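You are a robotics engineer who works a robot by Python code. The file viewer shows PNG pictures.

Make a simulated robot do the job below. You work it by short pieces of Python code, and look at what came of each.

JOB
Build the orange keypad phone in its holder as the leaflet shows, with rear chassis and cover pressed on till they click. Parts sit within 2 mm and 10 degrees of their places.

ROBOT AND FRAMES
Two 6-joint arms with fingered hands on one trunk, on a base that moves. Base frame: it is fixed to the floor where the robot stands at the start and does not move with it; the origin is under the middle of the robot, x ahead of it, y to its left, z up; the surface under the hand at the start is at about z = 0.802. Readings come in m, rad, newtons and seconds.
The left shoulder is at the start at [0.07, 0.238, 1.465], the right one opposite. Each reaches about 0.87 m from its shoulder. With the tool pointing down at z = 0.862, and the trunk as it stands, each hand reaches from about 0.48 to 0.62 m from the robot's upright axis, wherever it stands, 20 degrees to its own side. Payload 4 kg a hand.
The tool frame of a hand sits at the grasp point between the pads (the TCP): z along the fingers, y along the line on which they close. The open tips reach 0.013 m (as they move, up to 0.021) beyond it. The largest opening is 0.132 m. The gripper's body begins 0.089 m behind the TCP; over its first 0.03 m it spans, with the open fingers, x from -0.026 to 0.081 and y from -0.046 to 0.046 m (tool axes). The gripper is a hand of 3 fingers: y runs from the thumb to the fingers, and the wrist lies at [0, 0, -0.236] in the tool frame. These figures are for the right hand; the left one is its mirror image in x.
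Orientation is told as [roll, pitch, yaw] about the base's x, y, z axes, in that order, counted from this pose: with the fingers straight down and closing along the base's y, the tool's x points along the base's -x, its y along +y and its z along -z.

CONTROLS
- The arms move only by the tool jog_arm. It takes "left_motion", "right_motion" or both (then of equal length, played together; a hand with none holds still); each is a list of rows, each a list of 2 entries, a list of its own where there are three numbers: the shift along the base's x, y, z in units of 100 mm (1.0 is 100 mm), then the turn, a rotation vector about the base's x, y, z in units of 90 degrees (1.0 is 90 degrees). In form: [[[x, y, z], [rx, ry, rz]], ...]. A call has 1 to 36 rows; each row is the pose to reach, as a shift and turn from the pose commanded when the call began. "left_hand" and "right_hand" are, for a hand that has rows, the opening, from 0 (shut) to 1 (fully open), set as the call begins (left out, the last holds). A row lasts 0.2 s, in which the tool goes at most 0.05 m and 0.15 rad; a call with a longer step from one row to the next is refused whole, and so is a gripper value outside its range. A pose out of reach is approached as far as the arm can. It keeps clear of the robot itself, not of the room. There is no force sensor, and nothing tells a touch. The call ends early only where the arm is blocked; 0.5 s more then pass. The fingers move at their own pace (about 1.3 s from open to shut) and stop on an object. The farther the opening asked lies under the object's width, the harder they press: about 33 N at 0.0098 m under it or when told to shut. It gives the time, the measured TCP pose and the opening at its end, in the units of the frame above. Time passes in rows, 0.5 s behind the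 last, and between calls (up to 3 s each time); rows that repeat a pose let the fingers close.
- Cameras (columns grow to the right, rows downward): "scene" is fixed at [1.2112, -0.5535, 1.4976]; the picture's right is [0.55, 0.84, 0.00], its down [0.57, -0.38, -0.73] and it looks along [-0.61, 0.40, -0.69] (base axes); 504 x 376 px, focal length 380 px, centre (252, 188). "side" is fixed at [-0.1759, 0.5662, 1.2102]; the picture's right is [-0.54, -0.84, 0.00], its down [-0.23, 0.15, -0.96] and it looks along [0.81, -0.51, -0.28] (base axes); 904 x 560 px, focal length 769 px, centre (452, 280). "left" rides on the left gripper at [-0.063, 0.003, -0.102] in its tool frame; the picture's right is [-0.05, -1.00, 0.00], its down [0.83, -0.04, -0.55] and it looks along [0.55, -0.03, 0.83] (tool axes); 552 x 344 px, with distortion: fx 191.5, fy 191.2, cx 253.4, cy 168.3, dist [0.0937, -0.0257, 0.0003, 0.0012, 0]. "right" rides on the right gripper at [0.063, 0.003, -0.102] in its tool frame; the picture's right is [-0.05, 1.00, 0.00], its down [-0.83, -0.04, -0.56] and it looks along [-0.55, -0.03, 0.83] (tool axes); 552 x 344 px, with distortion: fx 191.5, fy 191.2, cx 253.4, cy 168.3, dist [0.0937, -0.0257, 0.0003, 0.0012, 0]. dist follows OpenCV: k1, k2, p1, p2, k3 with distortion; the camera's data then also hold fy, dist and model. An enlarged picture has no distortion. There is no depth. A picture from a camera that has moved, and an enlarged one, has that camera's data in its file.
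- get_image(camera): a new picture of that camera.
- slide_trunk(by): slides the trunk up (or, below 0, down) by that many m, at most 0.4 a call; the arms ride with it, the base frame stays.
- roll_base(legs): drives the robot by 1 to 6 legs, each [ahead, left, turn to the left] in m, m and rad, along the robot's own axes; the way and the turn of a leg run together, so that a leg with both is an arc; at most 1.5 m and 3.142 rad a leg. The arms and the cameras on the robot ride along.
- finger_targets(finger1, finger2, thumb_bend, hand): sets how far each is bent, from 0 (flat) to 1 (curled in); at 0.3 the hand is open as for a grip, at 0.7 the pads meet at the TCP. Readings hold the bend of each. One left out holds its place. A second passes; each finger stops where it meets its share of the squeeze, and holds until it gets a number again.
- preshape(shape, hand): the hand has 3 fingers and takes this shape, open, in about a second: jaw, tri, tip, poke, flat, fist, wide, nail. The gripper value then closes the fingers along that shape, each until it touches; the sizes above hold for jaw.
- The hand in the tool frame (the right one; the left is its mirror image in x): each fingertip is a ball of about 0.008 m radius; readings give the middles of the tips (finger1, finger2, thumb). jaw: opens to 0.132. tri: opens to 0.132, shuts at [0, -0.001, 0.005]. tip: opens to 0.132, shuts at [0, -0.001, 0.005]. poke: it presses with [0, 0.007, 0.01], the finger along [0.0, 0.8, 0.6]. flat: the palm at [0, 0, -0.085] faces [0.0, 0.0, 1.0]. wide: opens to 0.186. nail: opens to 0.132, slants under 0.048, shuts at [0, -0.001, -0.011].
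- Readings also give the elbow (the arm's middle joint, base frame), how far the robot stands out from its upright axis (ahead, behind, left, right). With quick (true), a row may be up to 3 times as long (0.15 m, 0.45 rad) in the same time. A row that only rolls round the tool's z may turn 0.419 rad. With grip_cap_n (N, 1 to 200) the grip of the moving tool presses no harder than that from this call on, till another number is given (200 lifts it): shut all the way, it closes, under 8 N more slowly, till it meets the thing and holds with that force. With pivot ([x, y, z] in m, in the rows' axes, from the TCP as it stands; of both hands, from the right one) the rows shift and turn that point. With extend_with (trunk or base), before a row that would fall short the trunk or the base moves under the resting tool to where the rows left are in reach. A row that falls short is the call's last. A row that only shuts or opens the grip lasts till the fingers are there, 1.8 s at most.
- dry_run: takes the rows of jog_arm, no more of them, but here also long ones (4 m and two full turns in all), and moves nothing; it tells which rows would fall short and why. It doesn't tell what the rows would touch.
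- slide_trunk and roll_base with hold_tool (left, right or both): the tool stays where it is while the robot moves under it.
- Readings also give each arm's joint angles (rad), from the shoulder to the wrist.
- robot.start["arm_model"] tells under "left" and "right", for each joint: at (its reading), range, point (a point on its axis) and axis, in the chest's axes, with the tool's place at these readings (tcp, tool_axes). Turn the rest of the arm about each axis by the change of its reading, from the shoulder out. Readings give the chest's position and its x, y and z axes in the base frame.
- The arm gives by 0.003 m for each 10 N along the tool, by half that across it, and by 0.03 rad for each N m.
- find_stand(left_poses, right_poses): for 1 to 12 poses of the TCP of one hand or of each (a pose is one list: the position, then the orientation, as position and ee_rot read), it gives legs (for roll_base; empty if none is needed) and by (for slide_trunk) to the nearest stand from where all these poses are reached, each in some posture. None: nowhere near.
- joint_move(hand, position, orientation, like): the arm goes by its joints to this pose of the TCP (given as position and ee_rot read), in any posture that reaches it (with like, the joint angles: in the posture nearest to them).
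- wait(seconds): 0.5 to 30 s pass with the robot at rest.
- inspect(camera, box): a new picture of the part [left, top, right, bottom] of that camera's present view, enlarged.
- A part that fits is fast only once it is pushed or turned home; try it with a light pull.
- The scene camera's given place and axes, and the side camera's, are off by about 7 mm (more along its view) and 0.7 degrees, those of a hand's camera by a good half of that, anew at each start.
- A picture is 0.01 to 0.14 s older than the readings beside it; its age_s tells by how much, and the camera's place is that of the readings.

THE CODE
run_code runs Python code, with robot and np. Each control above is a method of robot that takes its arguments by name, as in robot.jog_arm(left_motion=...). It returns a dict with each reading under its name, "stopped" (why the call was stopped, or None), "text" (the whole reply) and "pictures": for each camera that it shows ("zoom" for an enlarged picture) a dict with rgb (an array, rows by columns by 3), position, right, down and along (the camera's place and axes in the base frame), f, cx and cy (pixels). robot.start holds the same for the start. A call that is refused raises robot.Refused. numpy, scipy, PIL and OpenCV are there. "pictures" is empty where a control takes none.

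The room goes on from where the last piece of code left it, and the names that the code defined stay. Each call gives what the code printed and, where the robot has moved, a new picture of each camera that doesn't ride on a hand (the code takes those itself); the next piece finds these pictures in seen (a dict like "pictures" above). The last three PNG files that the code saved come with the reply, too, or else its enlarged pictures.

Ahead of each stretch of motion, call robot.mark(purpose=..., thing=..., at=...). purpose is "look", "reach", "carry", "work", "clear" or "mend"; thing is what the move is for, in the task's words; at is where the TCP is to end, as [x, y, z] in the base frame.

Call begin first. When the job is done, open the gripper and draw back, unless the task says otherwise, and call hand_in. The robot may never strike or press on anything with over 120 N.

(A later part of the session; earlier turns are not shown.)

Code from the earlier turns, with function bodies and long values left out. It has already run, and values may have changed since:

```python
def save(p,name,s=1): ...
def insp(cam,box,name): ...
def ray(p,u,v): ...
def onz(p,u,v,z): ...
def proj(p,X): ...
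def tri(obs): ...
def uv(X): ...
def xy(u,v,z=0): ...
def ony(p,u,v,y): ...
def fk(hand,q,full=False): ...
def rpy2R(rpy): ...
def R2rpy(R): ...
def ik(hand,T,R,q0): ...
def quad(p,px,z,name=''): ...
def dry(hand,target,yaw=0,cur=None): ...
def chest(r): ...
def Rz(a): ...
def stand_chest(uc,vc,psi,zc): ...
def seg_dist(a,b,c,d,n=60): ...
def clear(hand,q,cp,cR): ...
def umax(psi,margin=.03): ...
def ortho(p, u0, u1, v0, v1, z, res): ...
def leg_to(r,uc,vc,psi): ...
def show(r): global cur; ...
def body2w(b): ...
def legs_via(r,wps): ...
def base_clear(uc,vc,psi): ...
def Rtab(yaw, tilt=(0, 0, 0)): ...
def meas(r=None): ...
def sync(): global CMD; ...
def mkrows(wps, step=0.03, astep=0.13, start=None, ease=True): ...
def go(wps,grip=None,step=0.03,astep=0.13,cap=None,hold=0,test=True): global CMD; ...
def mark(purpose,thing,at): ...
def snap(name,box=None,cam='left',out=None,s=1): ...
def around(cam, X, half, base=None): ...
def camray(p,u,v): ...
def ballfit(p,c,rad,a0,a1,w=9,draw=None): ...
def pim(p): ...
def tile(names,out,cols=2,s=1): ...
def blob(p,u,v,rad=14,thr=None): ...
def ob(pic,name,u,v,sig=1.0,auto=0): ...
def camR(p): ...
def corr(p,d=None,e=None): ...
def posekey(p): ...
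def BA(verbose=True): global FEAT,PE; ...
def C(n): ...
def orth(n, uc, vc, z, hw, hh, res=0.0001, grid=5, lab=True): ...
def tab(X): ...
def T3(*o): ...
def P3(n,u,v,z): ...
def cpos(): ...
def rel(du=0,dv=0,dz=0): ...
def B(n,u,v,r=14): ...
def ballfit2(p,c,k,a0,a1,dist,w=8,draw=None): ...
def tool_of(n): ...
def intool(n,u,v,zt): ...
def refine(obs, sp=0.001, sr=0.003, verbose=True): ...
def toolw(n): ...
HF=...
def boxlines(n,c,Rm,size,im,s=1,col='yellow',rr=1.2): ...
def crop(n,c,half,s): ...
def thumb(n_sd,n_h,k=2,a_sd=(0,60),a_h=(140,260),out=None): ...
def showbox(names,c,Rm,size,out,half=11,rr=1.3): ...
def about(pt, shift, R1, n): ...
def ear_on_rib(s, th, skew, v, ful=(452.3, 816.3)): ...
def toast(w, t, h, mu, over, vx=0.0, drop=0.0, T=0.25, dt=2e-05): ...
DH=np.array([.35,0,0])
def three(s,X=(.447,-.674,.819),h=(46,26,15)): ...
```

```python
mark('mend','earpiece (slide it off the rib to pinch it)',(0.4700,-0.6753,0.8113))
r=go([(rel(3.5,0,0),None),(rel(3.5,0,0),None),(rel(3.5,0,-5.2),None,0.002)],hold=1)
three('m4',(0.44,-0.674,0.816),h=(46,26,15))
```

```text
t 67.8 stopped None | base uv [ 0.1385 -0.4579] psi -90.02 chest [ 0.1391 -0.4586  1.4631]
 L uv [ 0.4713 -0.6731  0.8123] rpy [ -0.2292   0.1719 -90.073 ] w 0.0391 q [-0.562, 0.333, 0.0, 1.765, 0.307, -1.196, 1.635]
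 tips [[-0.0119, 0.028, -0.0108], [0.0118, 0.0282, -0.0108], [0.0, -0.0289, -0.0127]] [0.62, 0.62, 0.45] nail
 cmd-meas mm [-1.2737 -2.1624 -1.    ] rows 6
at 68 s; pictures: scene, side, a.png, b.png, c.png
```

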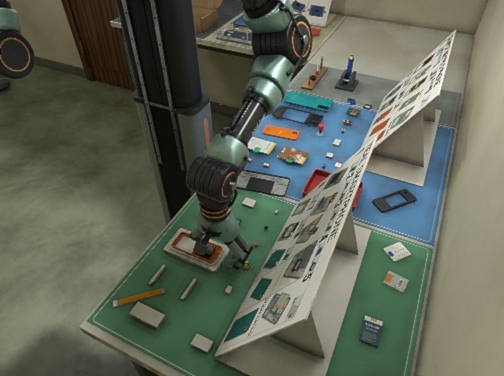

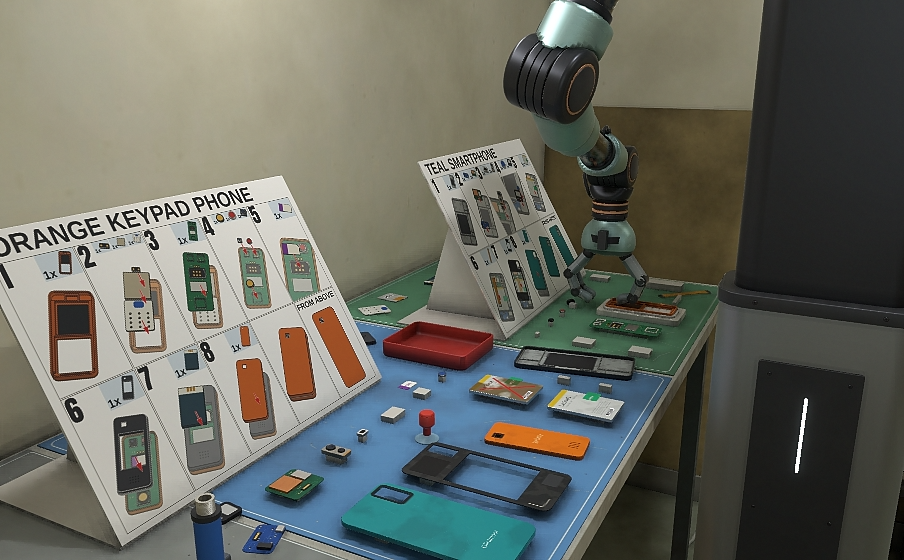

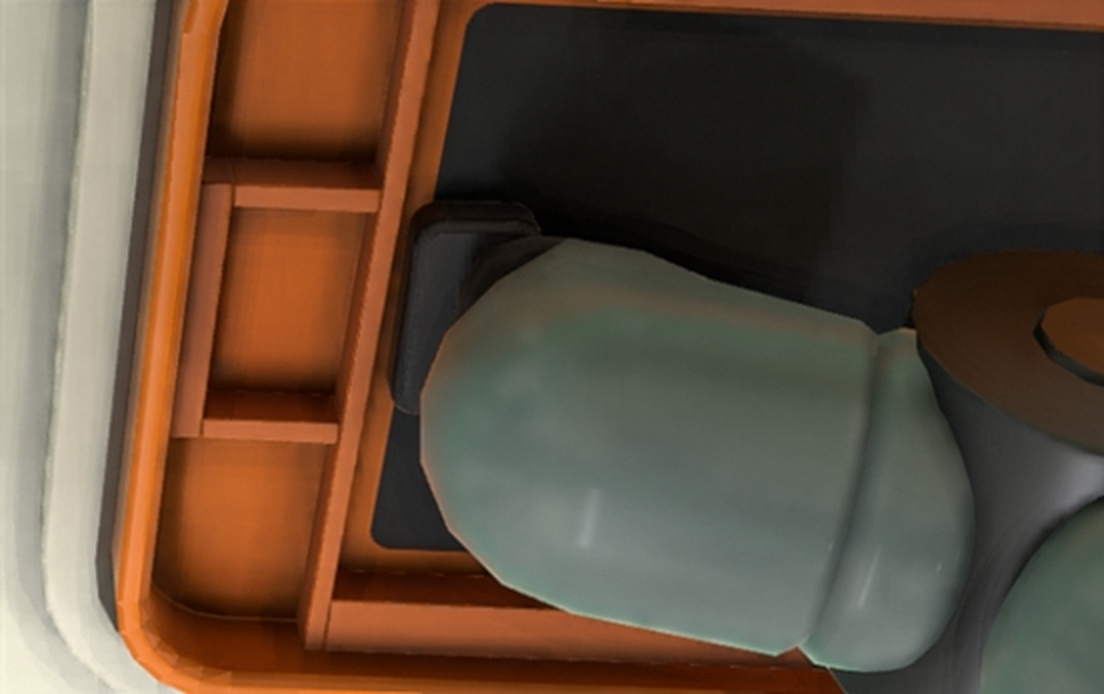

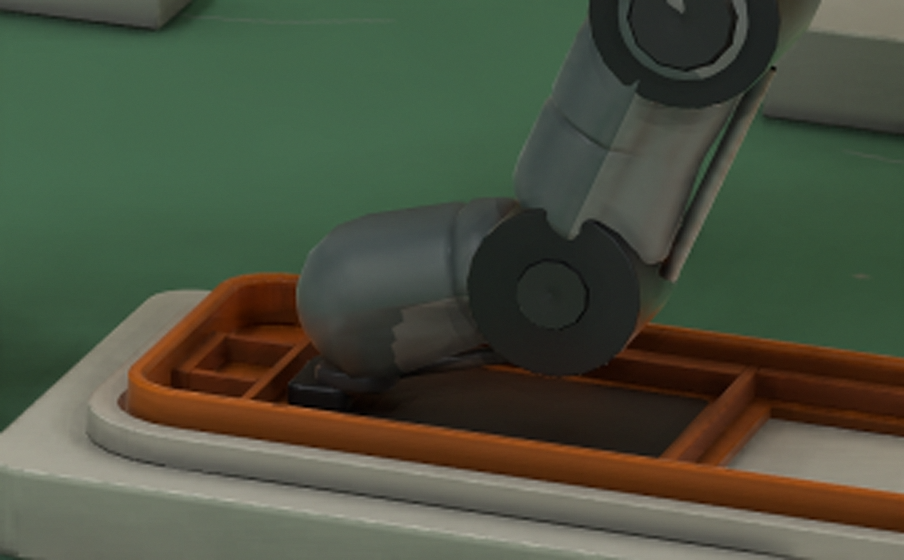

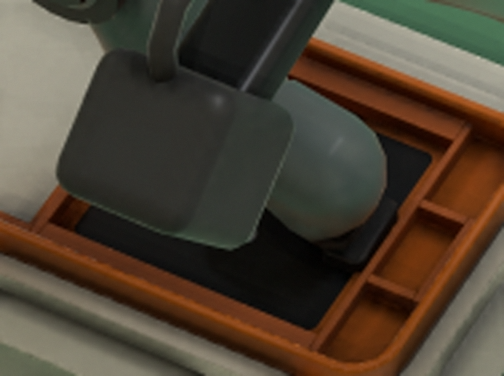

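```python
mark('mend','earpiece (slide it off the rib to pinch it)',(0.4525,-0.6812,0.8113))
r=go([(rel(-17.5,-6,0),None,0.006)],hold=1)
three('m5',(0.43,-0.678,0.816),h=(46,26,15))
```

```text
t 69.0 stopped None | base uv [ 0.1385 -0.4579] psi -90.02 chest [ 0.1389 -0.4587  1.4631]
 L uv [ 0.4533 -0.6804  0.8126] rpy [ -0.2292   0.1719 -90.073 ] w 0.0396 q [-0.543, 0.274, 0.0, 1.772, 0.251, -1.223, 1.625]
 tips [[-0.0119, 0.028, -0.0108], [0.0118, 0.0282, -0.0108], [0.0, -0.0289, -0.0127]] [0.62, 0.62, 0.45] nail
 cmd-meas mm [-0.7777 -0.9137 -1.3   ] rows 5
at 69 s; pictures: scene, side, a.png, b.png, c.png
```

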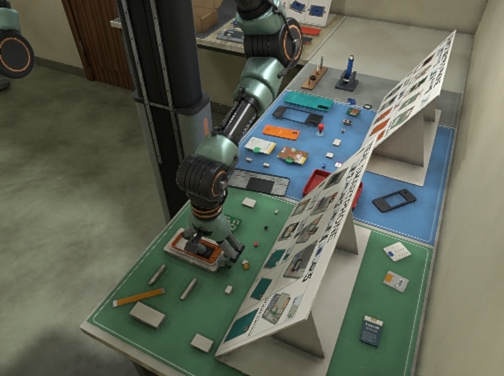

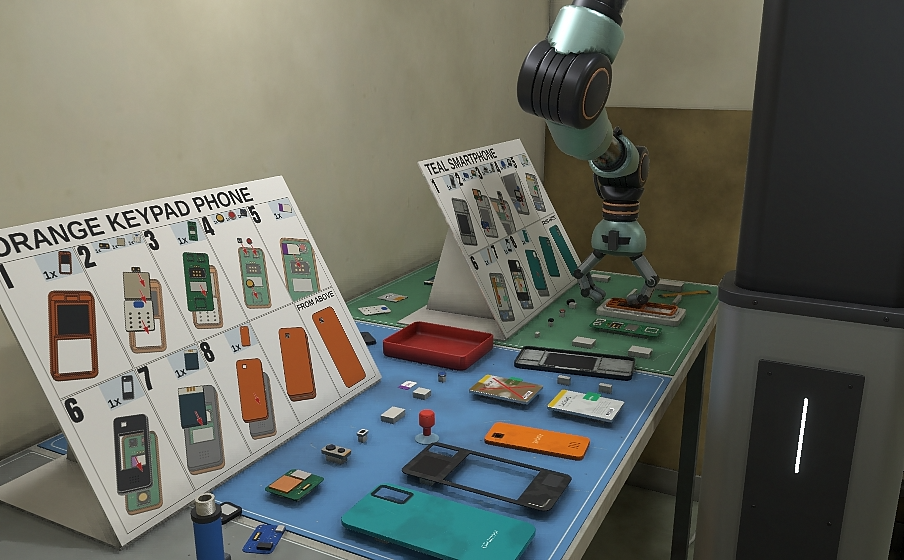

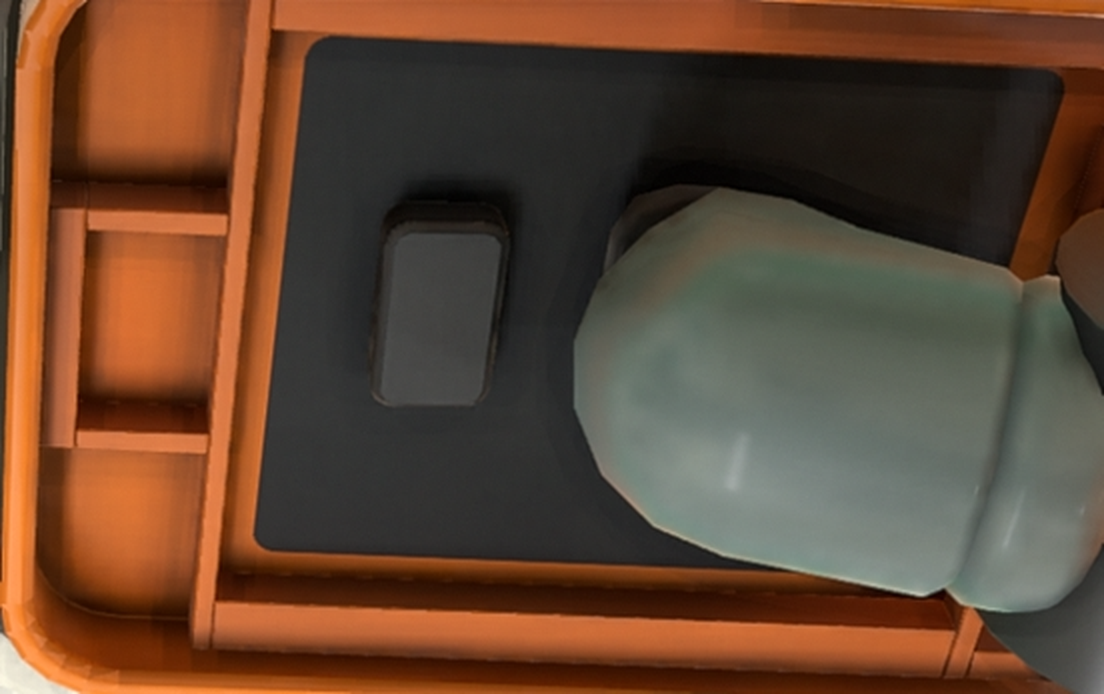

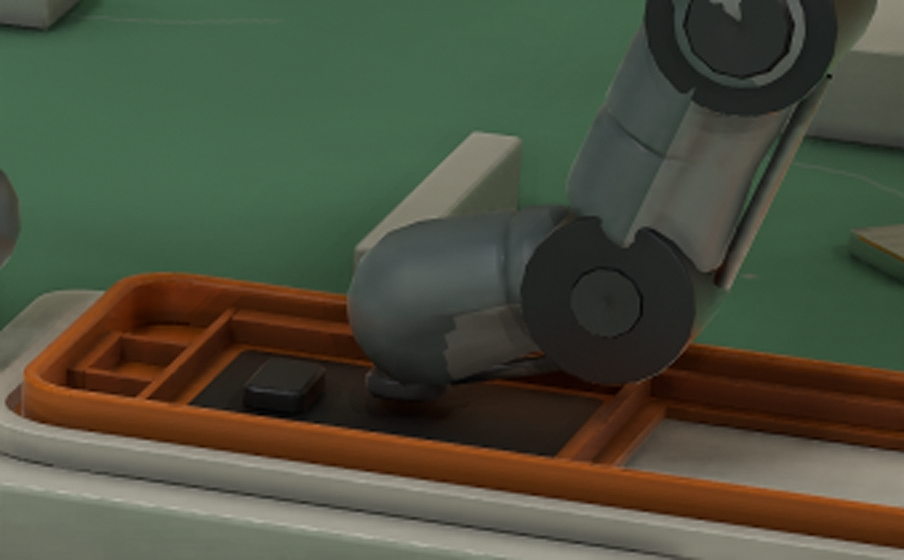

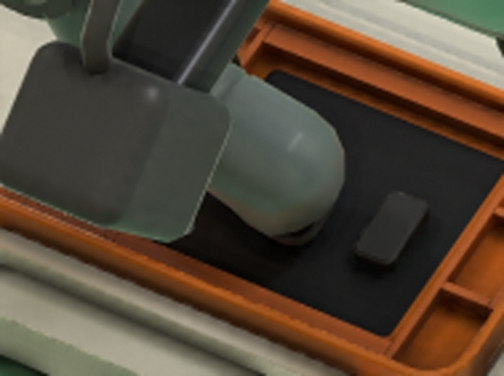

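```python
orth('m5_ear',.438,-.676,.816,.026,.020,res=0.00005).save('a.png')
```

```text
at 69 s; pictures: a.png
```

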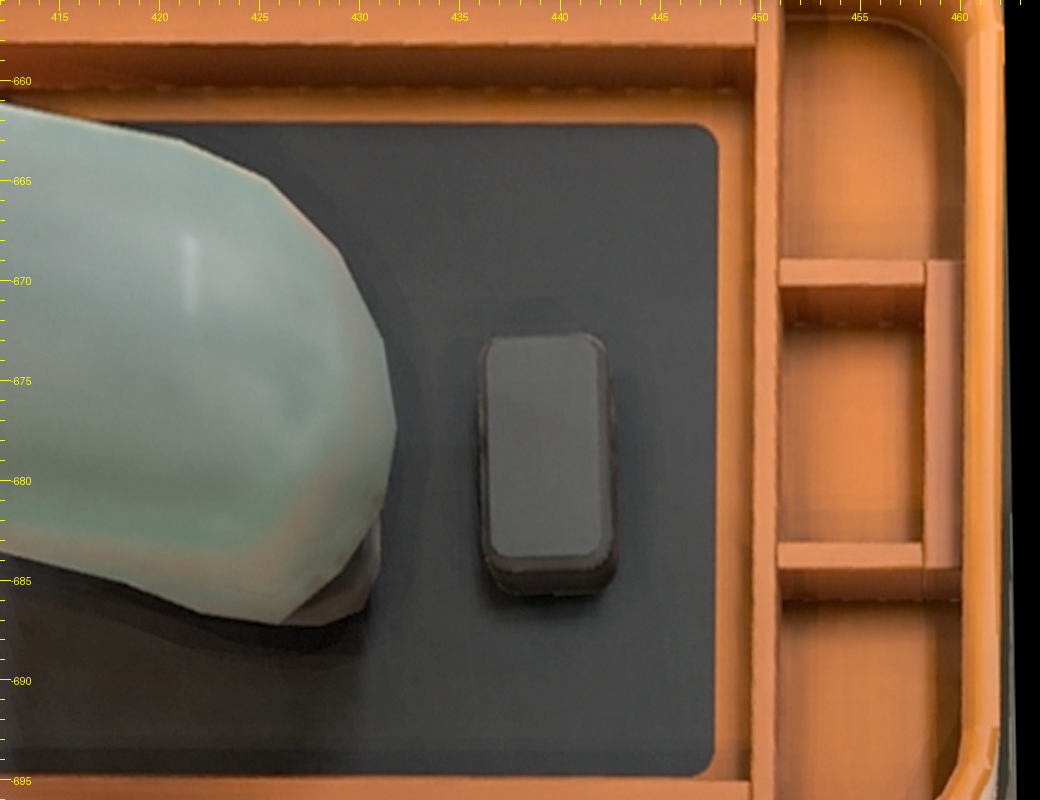

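```python
mark('mend','earpiece (slide it off the rib to pinch it)',(0.4505,-0.6832,0.8113))
r=go([(rel(1,0.5,4),None),(rel(3,1,4.5),None),(rel(13,3.5,4.5),None),(rel(13,3.5,4.5),None),(rel(13,3.5,0),None,0.0025),(rel(13,3.5,0),None),(rel(13,3.5,0),None),(rel(-2,-2,0),None,0.009)],hold=1)
three('m6',(0.43,-0.678,0.816),h=(46,26,15))
```

```text
t 71.5 stopped None | base uv [ 0.1385 -0.4579] psi -90.02 chest [ 0.1381 -0.4591  1.4644]
 L uv [ 0.4499 -0.6825  0.8123] rpy [ -0.3438   0.1146 -90.073 ] w 0.0398 q [-0.534, 0.264, 0.0, 1.77, 0.246, -1.23, 1.621]
 tips [[-0.0119, 0.028, -0.0108], [0.0118, 0.0282, -0.0108], [0.0, -0.0289, -0.0127]] [0.62, 0.62, 0.45] nail
 cmd-meas mm [ 0.5533 -0.8173 -1.    ] rows 11
at 73 s; pictures: scene, side, a.png, b.png, c.png
```

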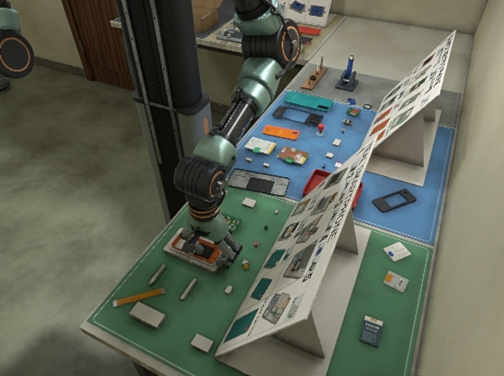

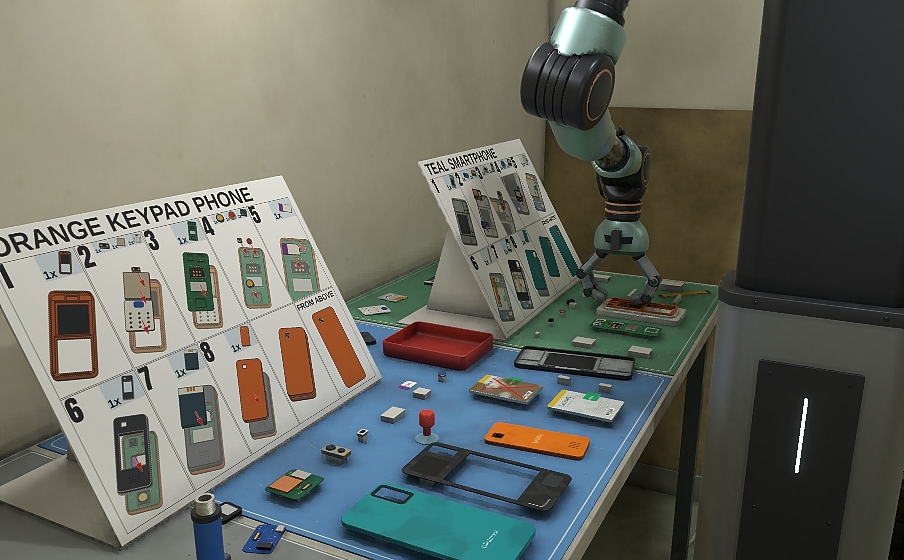

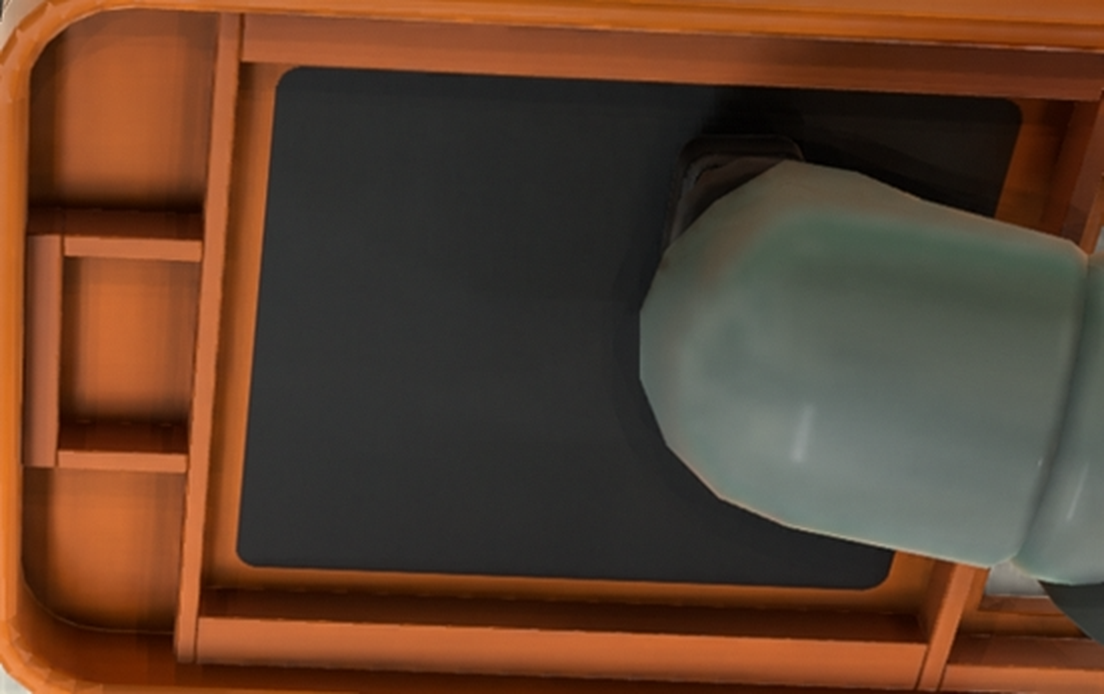

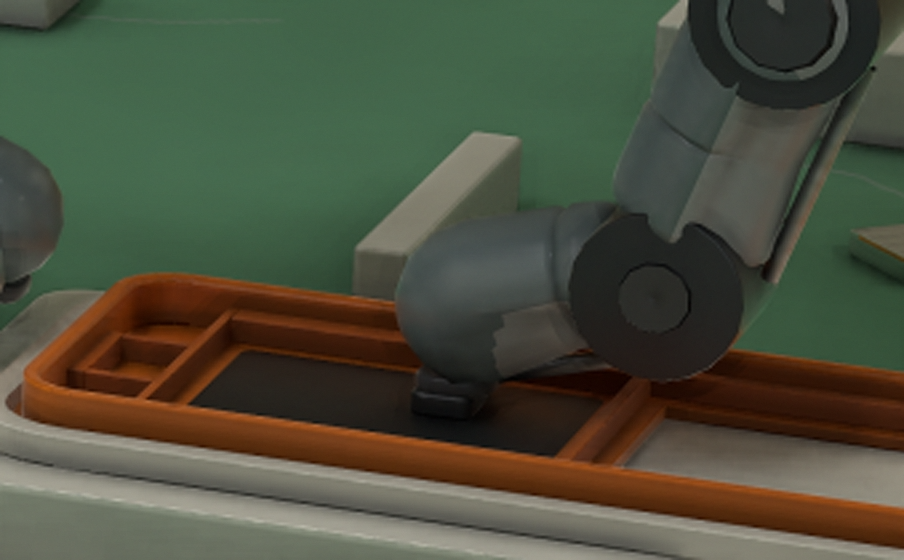

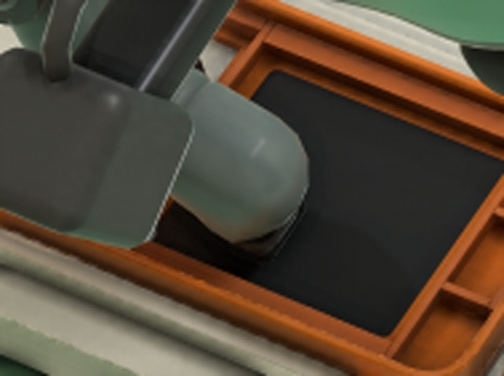

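```python
mark('reach','earpiece',(0.4265,-0.6765,0.8200))
r=go([(rel(0,0,7),None)])
r=go([((0.447,-0.682,0.823),None),((0.4265,-0.6765,0.823),None,0.011),((0.4265,-0.6765,0.8195),None)],grip=0.075,hold=2,cap=5)
three('m7',(0.427,-0.678,0.816),h=(46,26,15))
```

```text
t 73.4 stopped None | base uv [ 0.1385 -0.4579] psi -90.02 chest [ 0.1386 -0.4591  1.4643]
 L uv [ 0.452  -0.6814  0.8198] rpy [ -0.2292   0.1146 -90.073 ] w 0.04 q [-0.545, 0.272, 0.0, 1.796, 0.248, -1.244, 1.63]
 tips [[-0.0119, 0.028, -0.0108], [0.0118, 0.0282, -0.0108], [-0.0005, -0.0283, -0.0108]] [0.62, 0.62, 0.45] nail
 cmd-meas mm [-1.4977 -1.928  -1.5   ] rows 1
t 75.1 stopped None | base uv [ 0.1385 -0.4579] psi -90.02 chest [ 0.1382 -0.459   1.4644]
 L uv [ 0.4262 -0.6751  0.8199] rpy [ -0.2292   0.1146 -90.073 ] w 0.011 q [-0.564, 0.19, 0.0, 1.826, 0.173, -1.26, 1.618]
 tips [[-0.0125, 0.014, -0.0124], [0.0116, 0.0115, -0.012], [0.0013, -0.0134, -0.0126]] [0.73, 0.73, 0.56] nail
 cmd-meas mm [ 0.2848 -1.4299 -0.4   ] rows 6
at 75 s; pictures: scene, side, a.png, b.png, c.png
```

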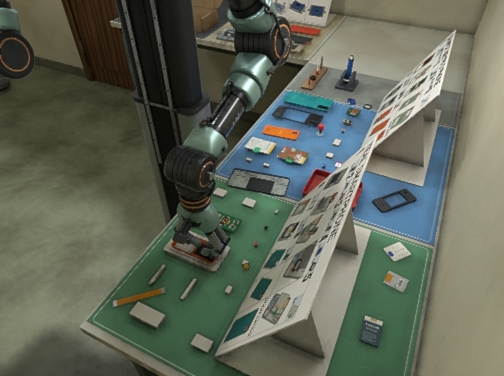

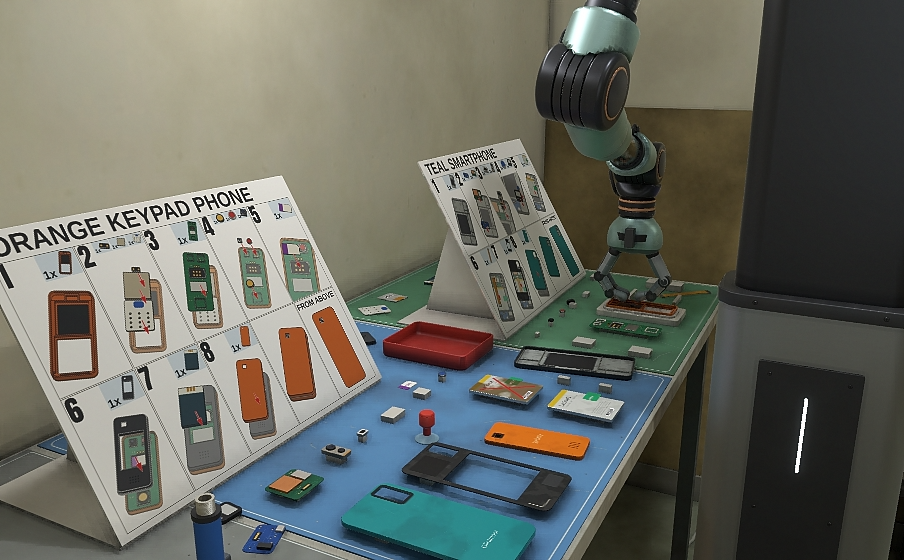

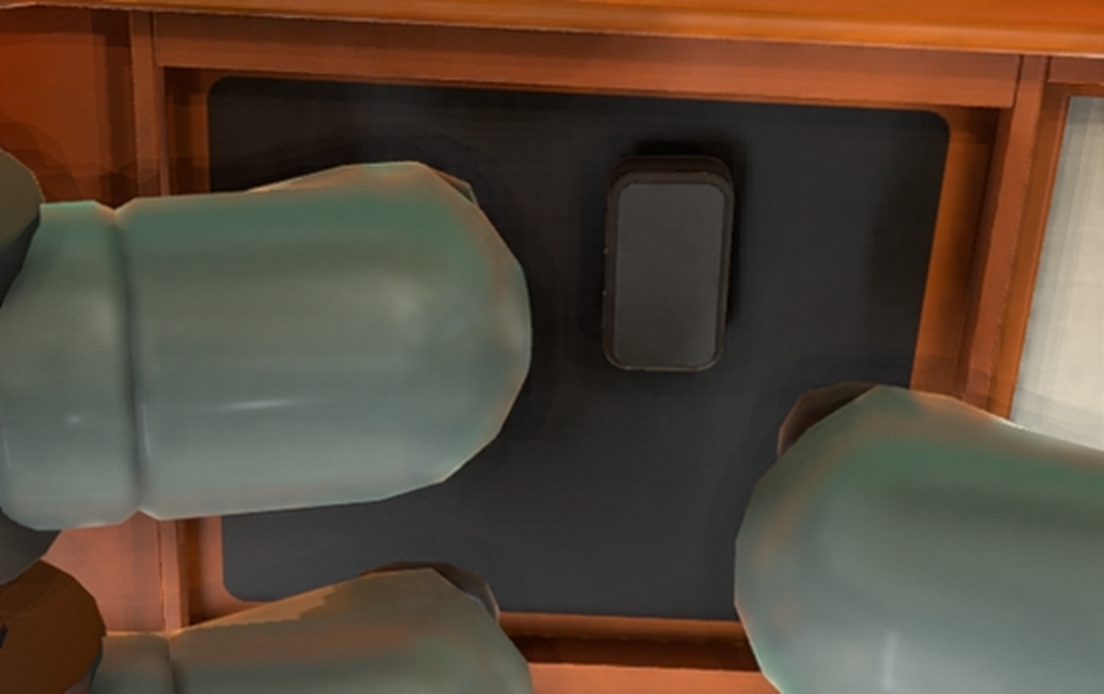

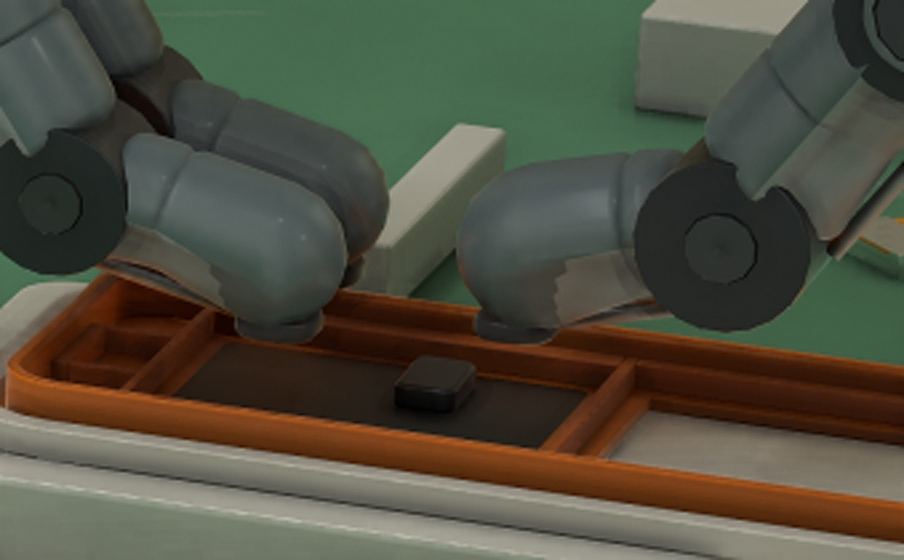

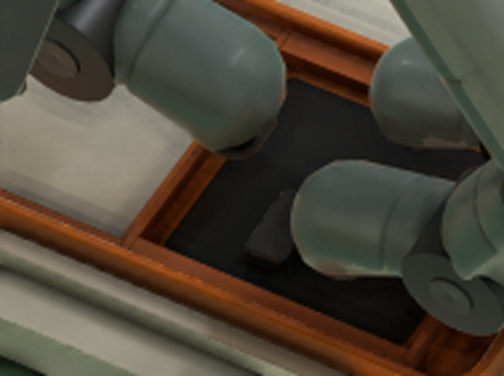

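```python
refine([('m7_ear',HF['r0'],82.5,34),('m7_ear',HF['r1'],506,54)])
im=orth('m7_ear',.428,-.676,.816,.027,.021,res=0.00005); im.save('a.png')
T,R=toolw('m7_ear'); print(tab(T))
c=thumb('m7_sd','m7_ear',out='b.png')
print('part top centre',P3('m7_ear',668/2,274/2,.816))
```

```text
pose fix [ 1.56 -0.18  0.73] [-0.01  0.03 -0.07] res [-0.3 -0.4  0.1  0.4]
[ 428.14 -674.99  822.03]
ball 2 (array([ 413.66, -674.51,  833.21]), array([0.46, 0.46])) fit 2.88 1.22 from readings [ 414.81 -673.71  834.71]
b.png tile size 904 560
part top centre [ 425.45 -681.76  816.  ]
at 75 s; pictures: a.png, b.png
```

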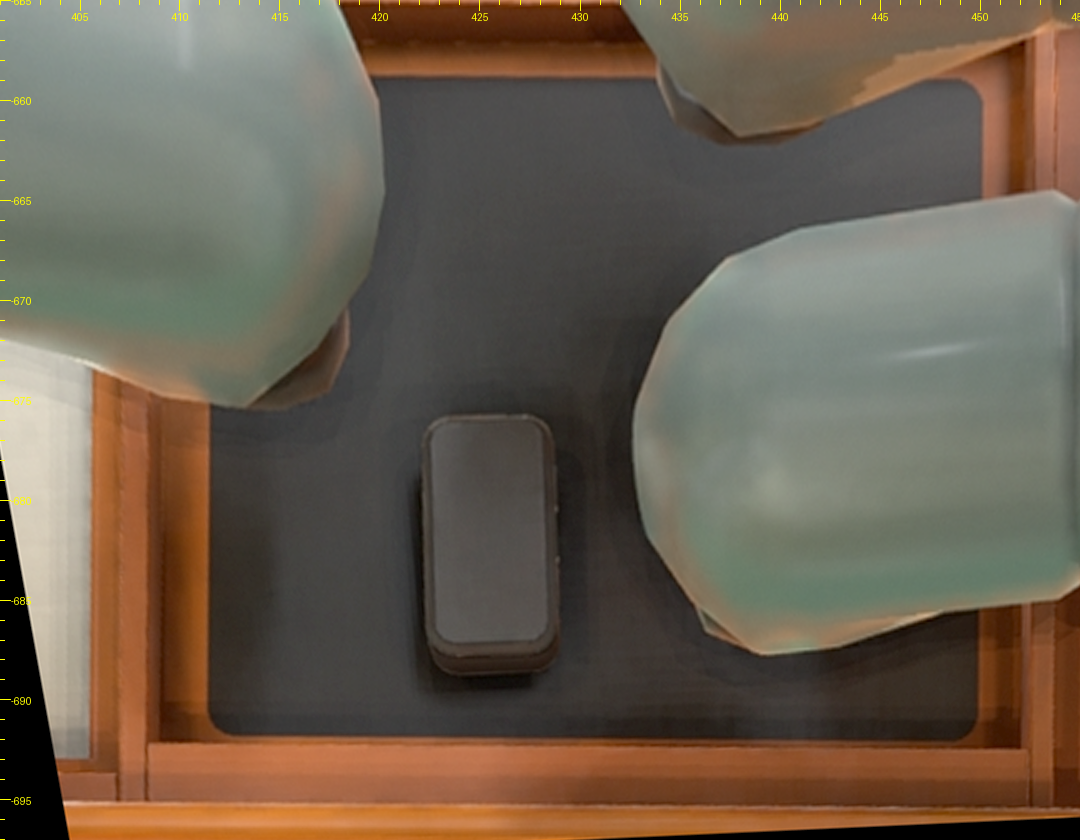

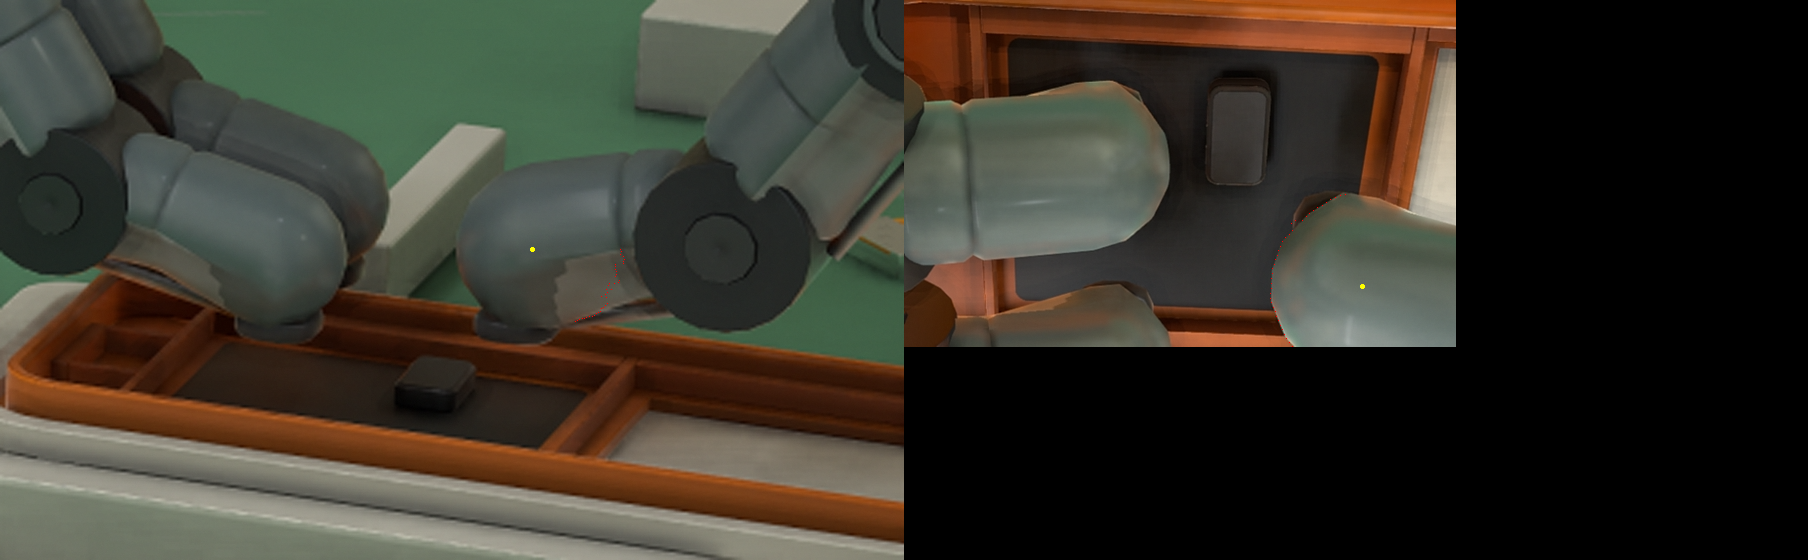

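```python
mark('reach','earpiece',(0.4232,-0.6775,0.8089))
r=go([(rel(-3.3,-1.0,-1),Rtab(-75)),(rel(-3.3,-1.0,-3),None),(rel(-3.3,-1.0,-10.6),None,0.003)],grip=0.03,hold=1)
three('m8',(0.427,-0.678,0.816),h=(46,26,15))
```

```text
t 76.8 stopped None | base uv [ 0.1385 -0.4579] psi -90.02 chest [ 0.1379 -0.4588  1.4645]
 L uv [ 0.4219 -0.6772  0.8107] rpy [ -0.1146   0.0573 -74.9469] w 0.0041 q [-0.55, 0.168, 0.0, 1.789, 0.152, -1.234, 1.871]
 tips [[-0.0117, 0.0103, -0.0114], [0.0127, 0.0106, -0.0102], [-0.0005, -0.0112, -0.0131]] [0.73, 0.73, 0.89] nail
 cmd-meas mm [ 1.2589 -0.3104 -1.8   ] rows 8
at 77 s; pictures: scene, side, a.png, b.png, c.png
```

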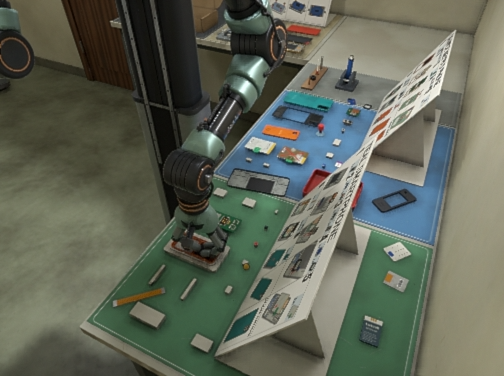

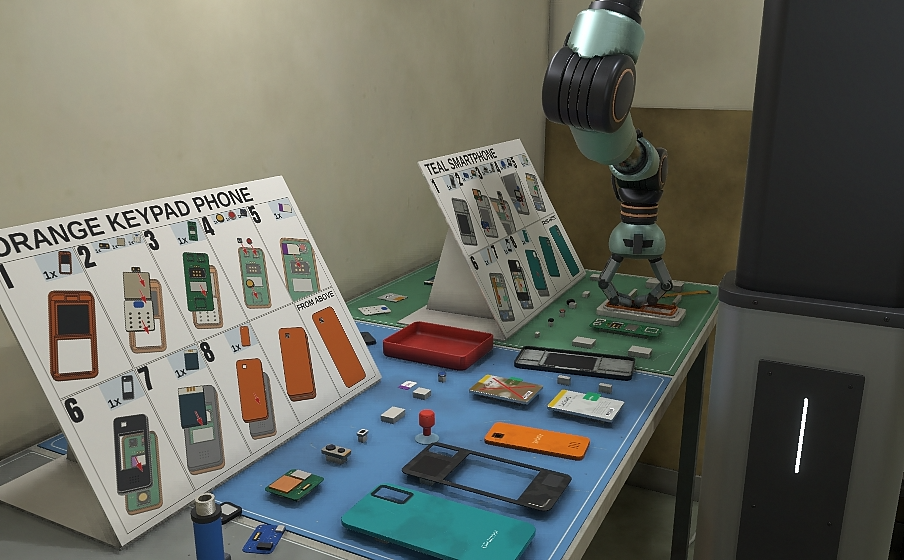

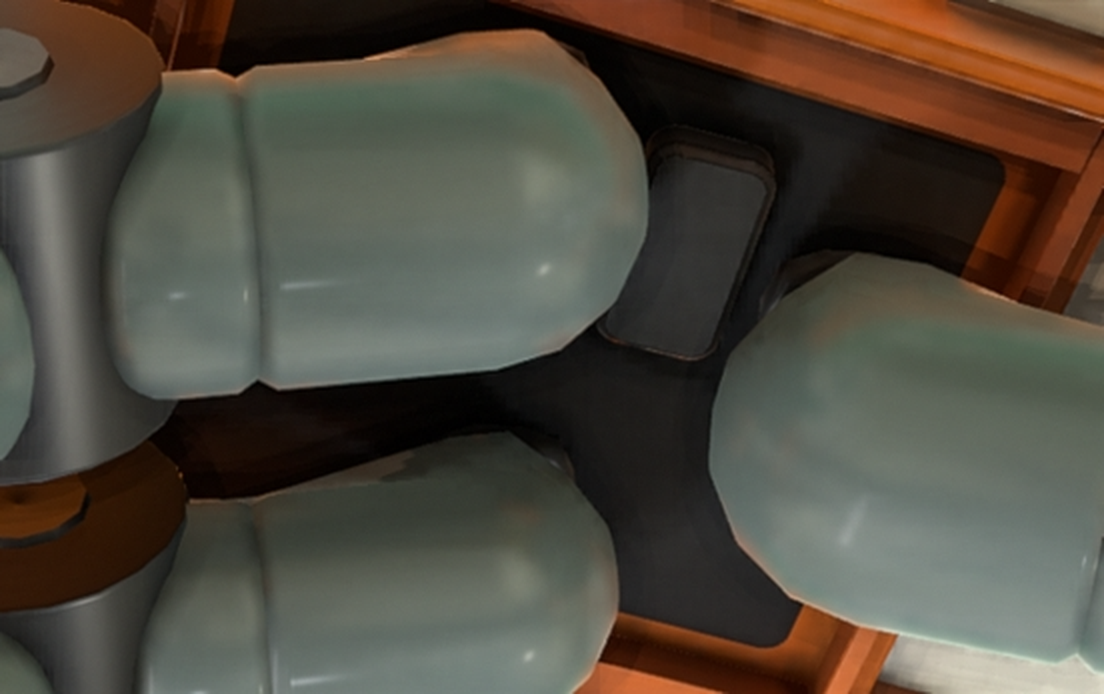

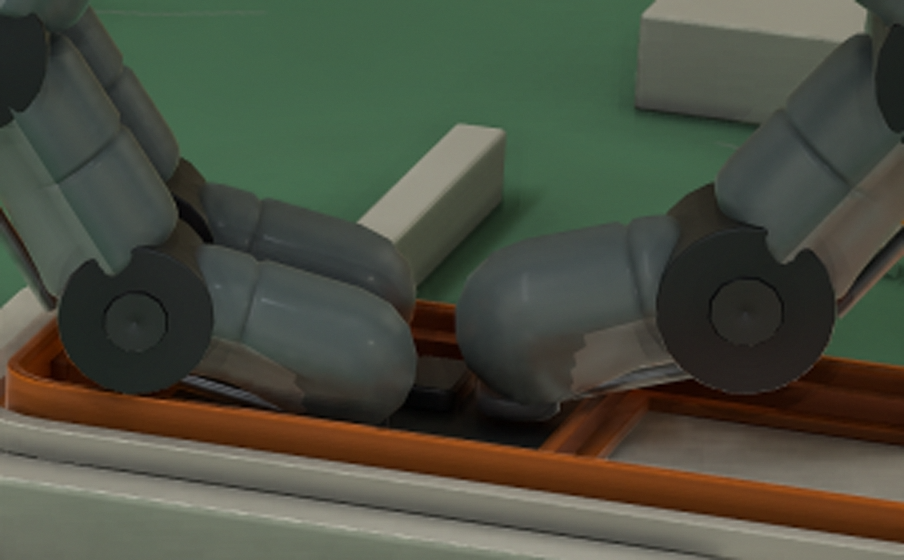

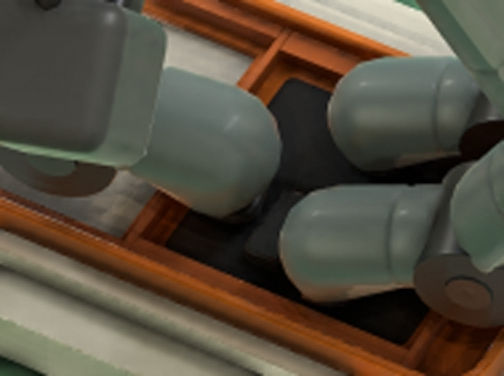

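```python
r=go([(rel(0,0,0),None)],grip=0,cap=4,hold=2)
three('m9',(0.427,-0.678,0.816),h=(46,26,15))
```

```text
t 78.0 stopped None | base uv [ 0.1385 -0.4579] psi -90.02 chest [ 0.1379 -0.4587  1.4644]
 L uv [ 0.4221 -0.6774  0.8108] rpy [ -0.1146  -0.0573 -74.9469] w 0.0001 q [-0.55, 0.168, 0.0, 1.791, 0.152, -1.234, 1.871]
 tips [[-0.012, 0.0086, -0.0099], [0.011, 0.0032, -0.0124], [-0.0005, -0.0093, -0.0122]] [0.74, 0.76, 0.88] nail
 cmd-meas mm [ 1.1376 -0.1226 -1.9   ] rows 3
at 78 s; pictures: scene, side, a.png, b.png, c.png
```

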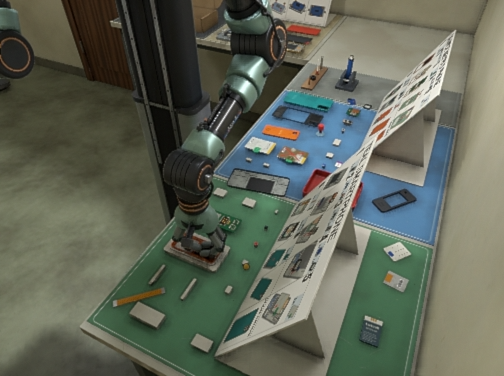

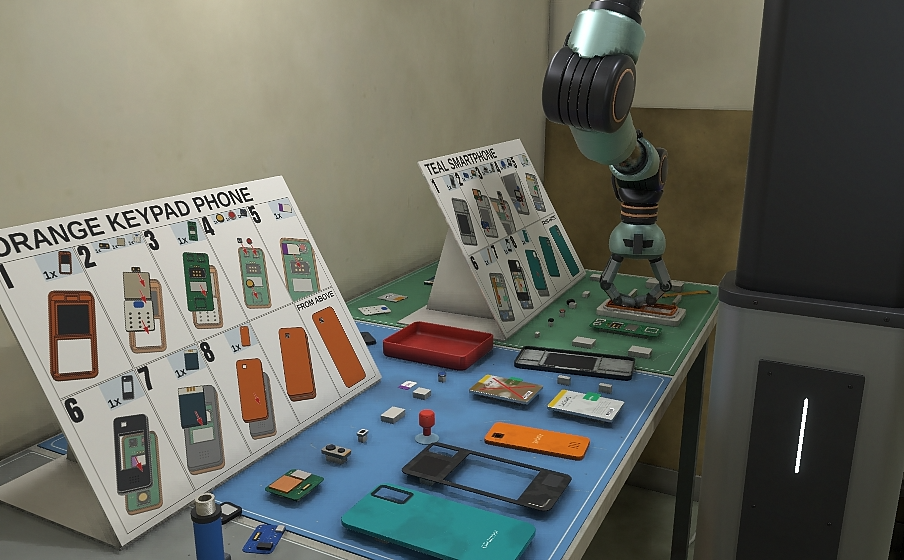

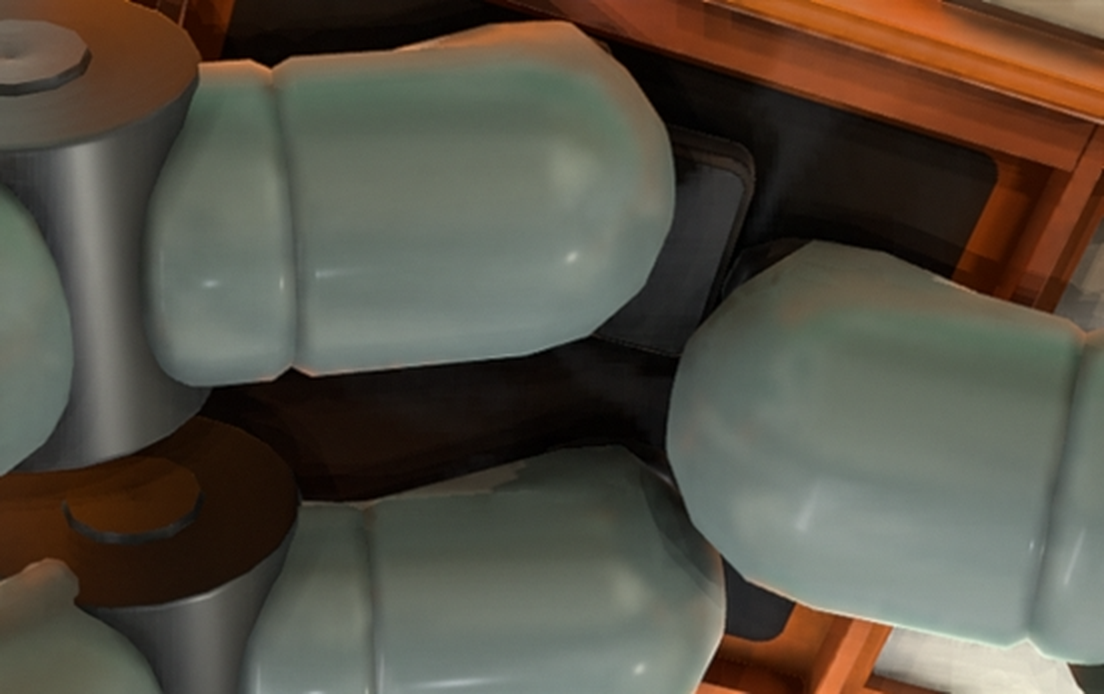

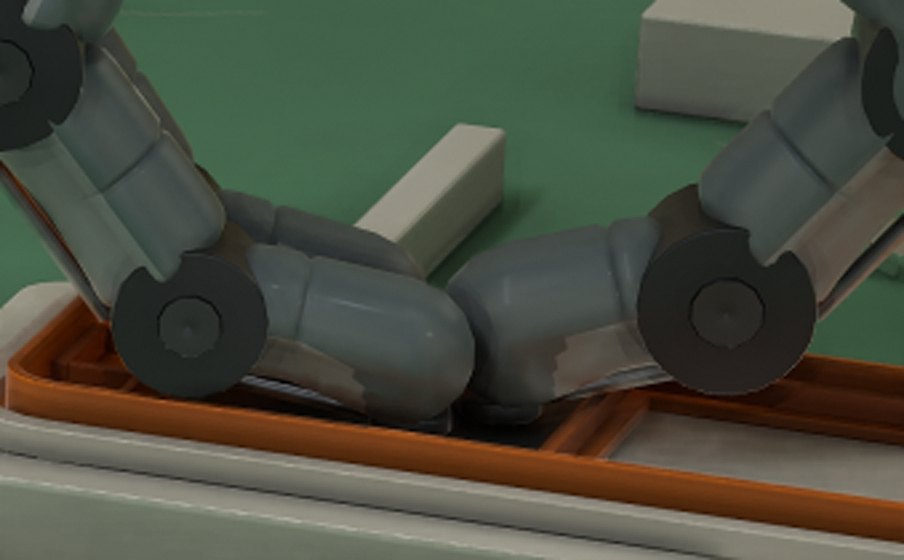

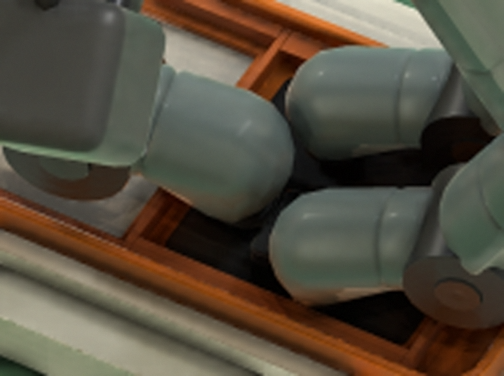

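```python
mark('mend','earpiece (lift it out to turn it over)',(0.4232,-0.6775,0.825))
r=go([(rel(0,0,16),None,0.008)],hold=1)
three('n1',(0.425,-0.680,0.828),h=(46,26,15))
```

```text
t 78.9 stopped None | base uv [ 0.1385 -0.4579] psi -90.02 chest [ 0.1383 -0.4589  1.4644]
 L uv [ 0.423  -0.6752  0.8263] rpy [ -0.0573   0.0573 -74.9469] w 0.0001 q [-0.571, 0.18, 0.0, 1.852, 0.157, -1.274, 1.885]
 tips [[-0.012, 0.0088, -0.0096], [0.011, 0.0032, -0.0124], [-0.0005, -0.0093, -0.0122]] [0.74, 0.76, 0.87] nail
 cmd-meas mm [ 0.225 -2.255 -1.4  ] rows 3
at 79 s; pictures: scene, side, a.png, b.png, c.png
```

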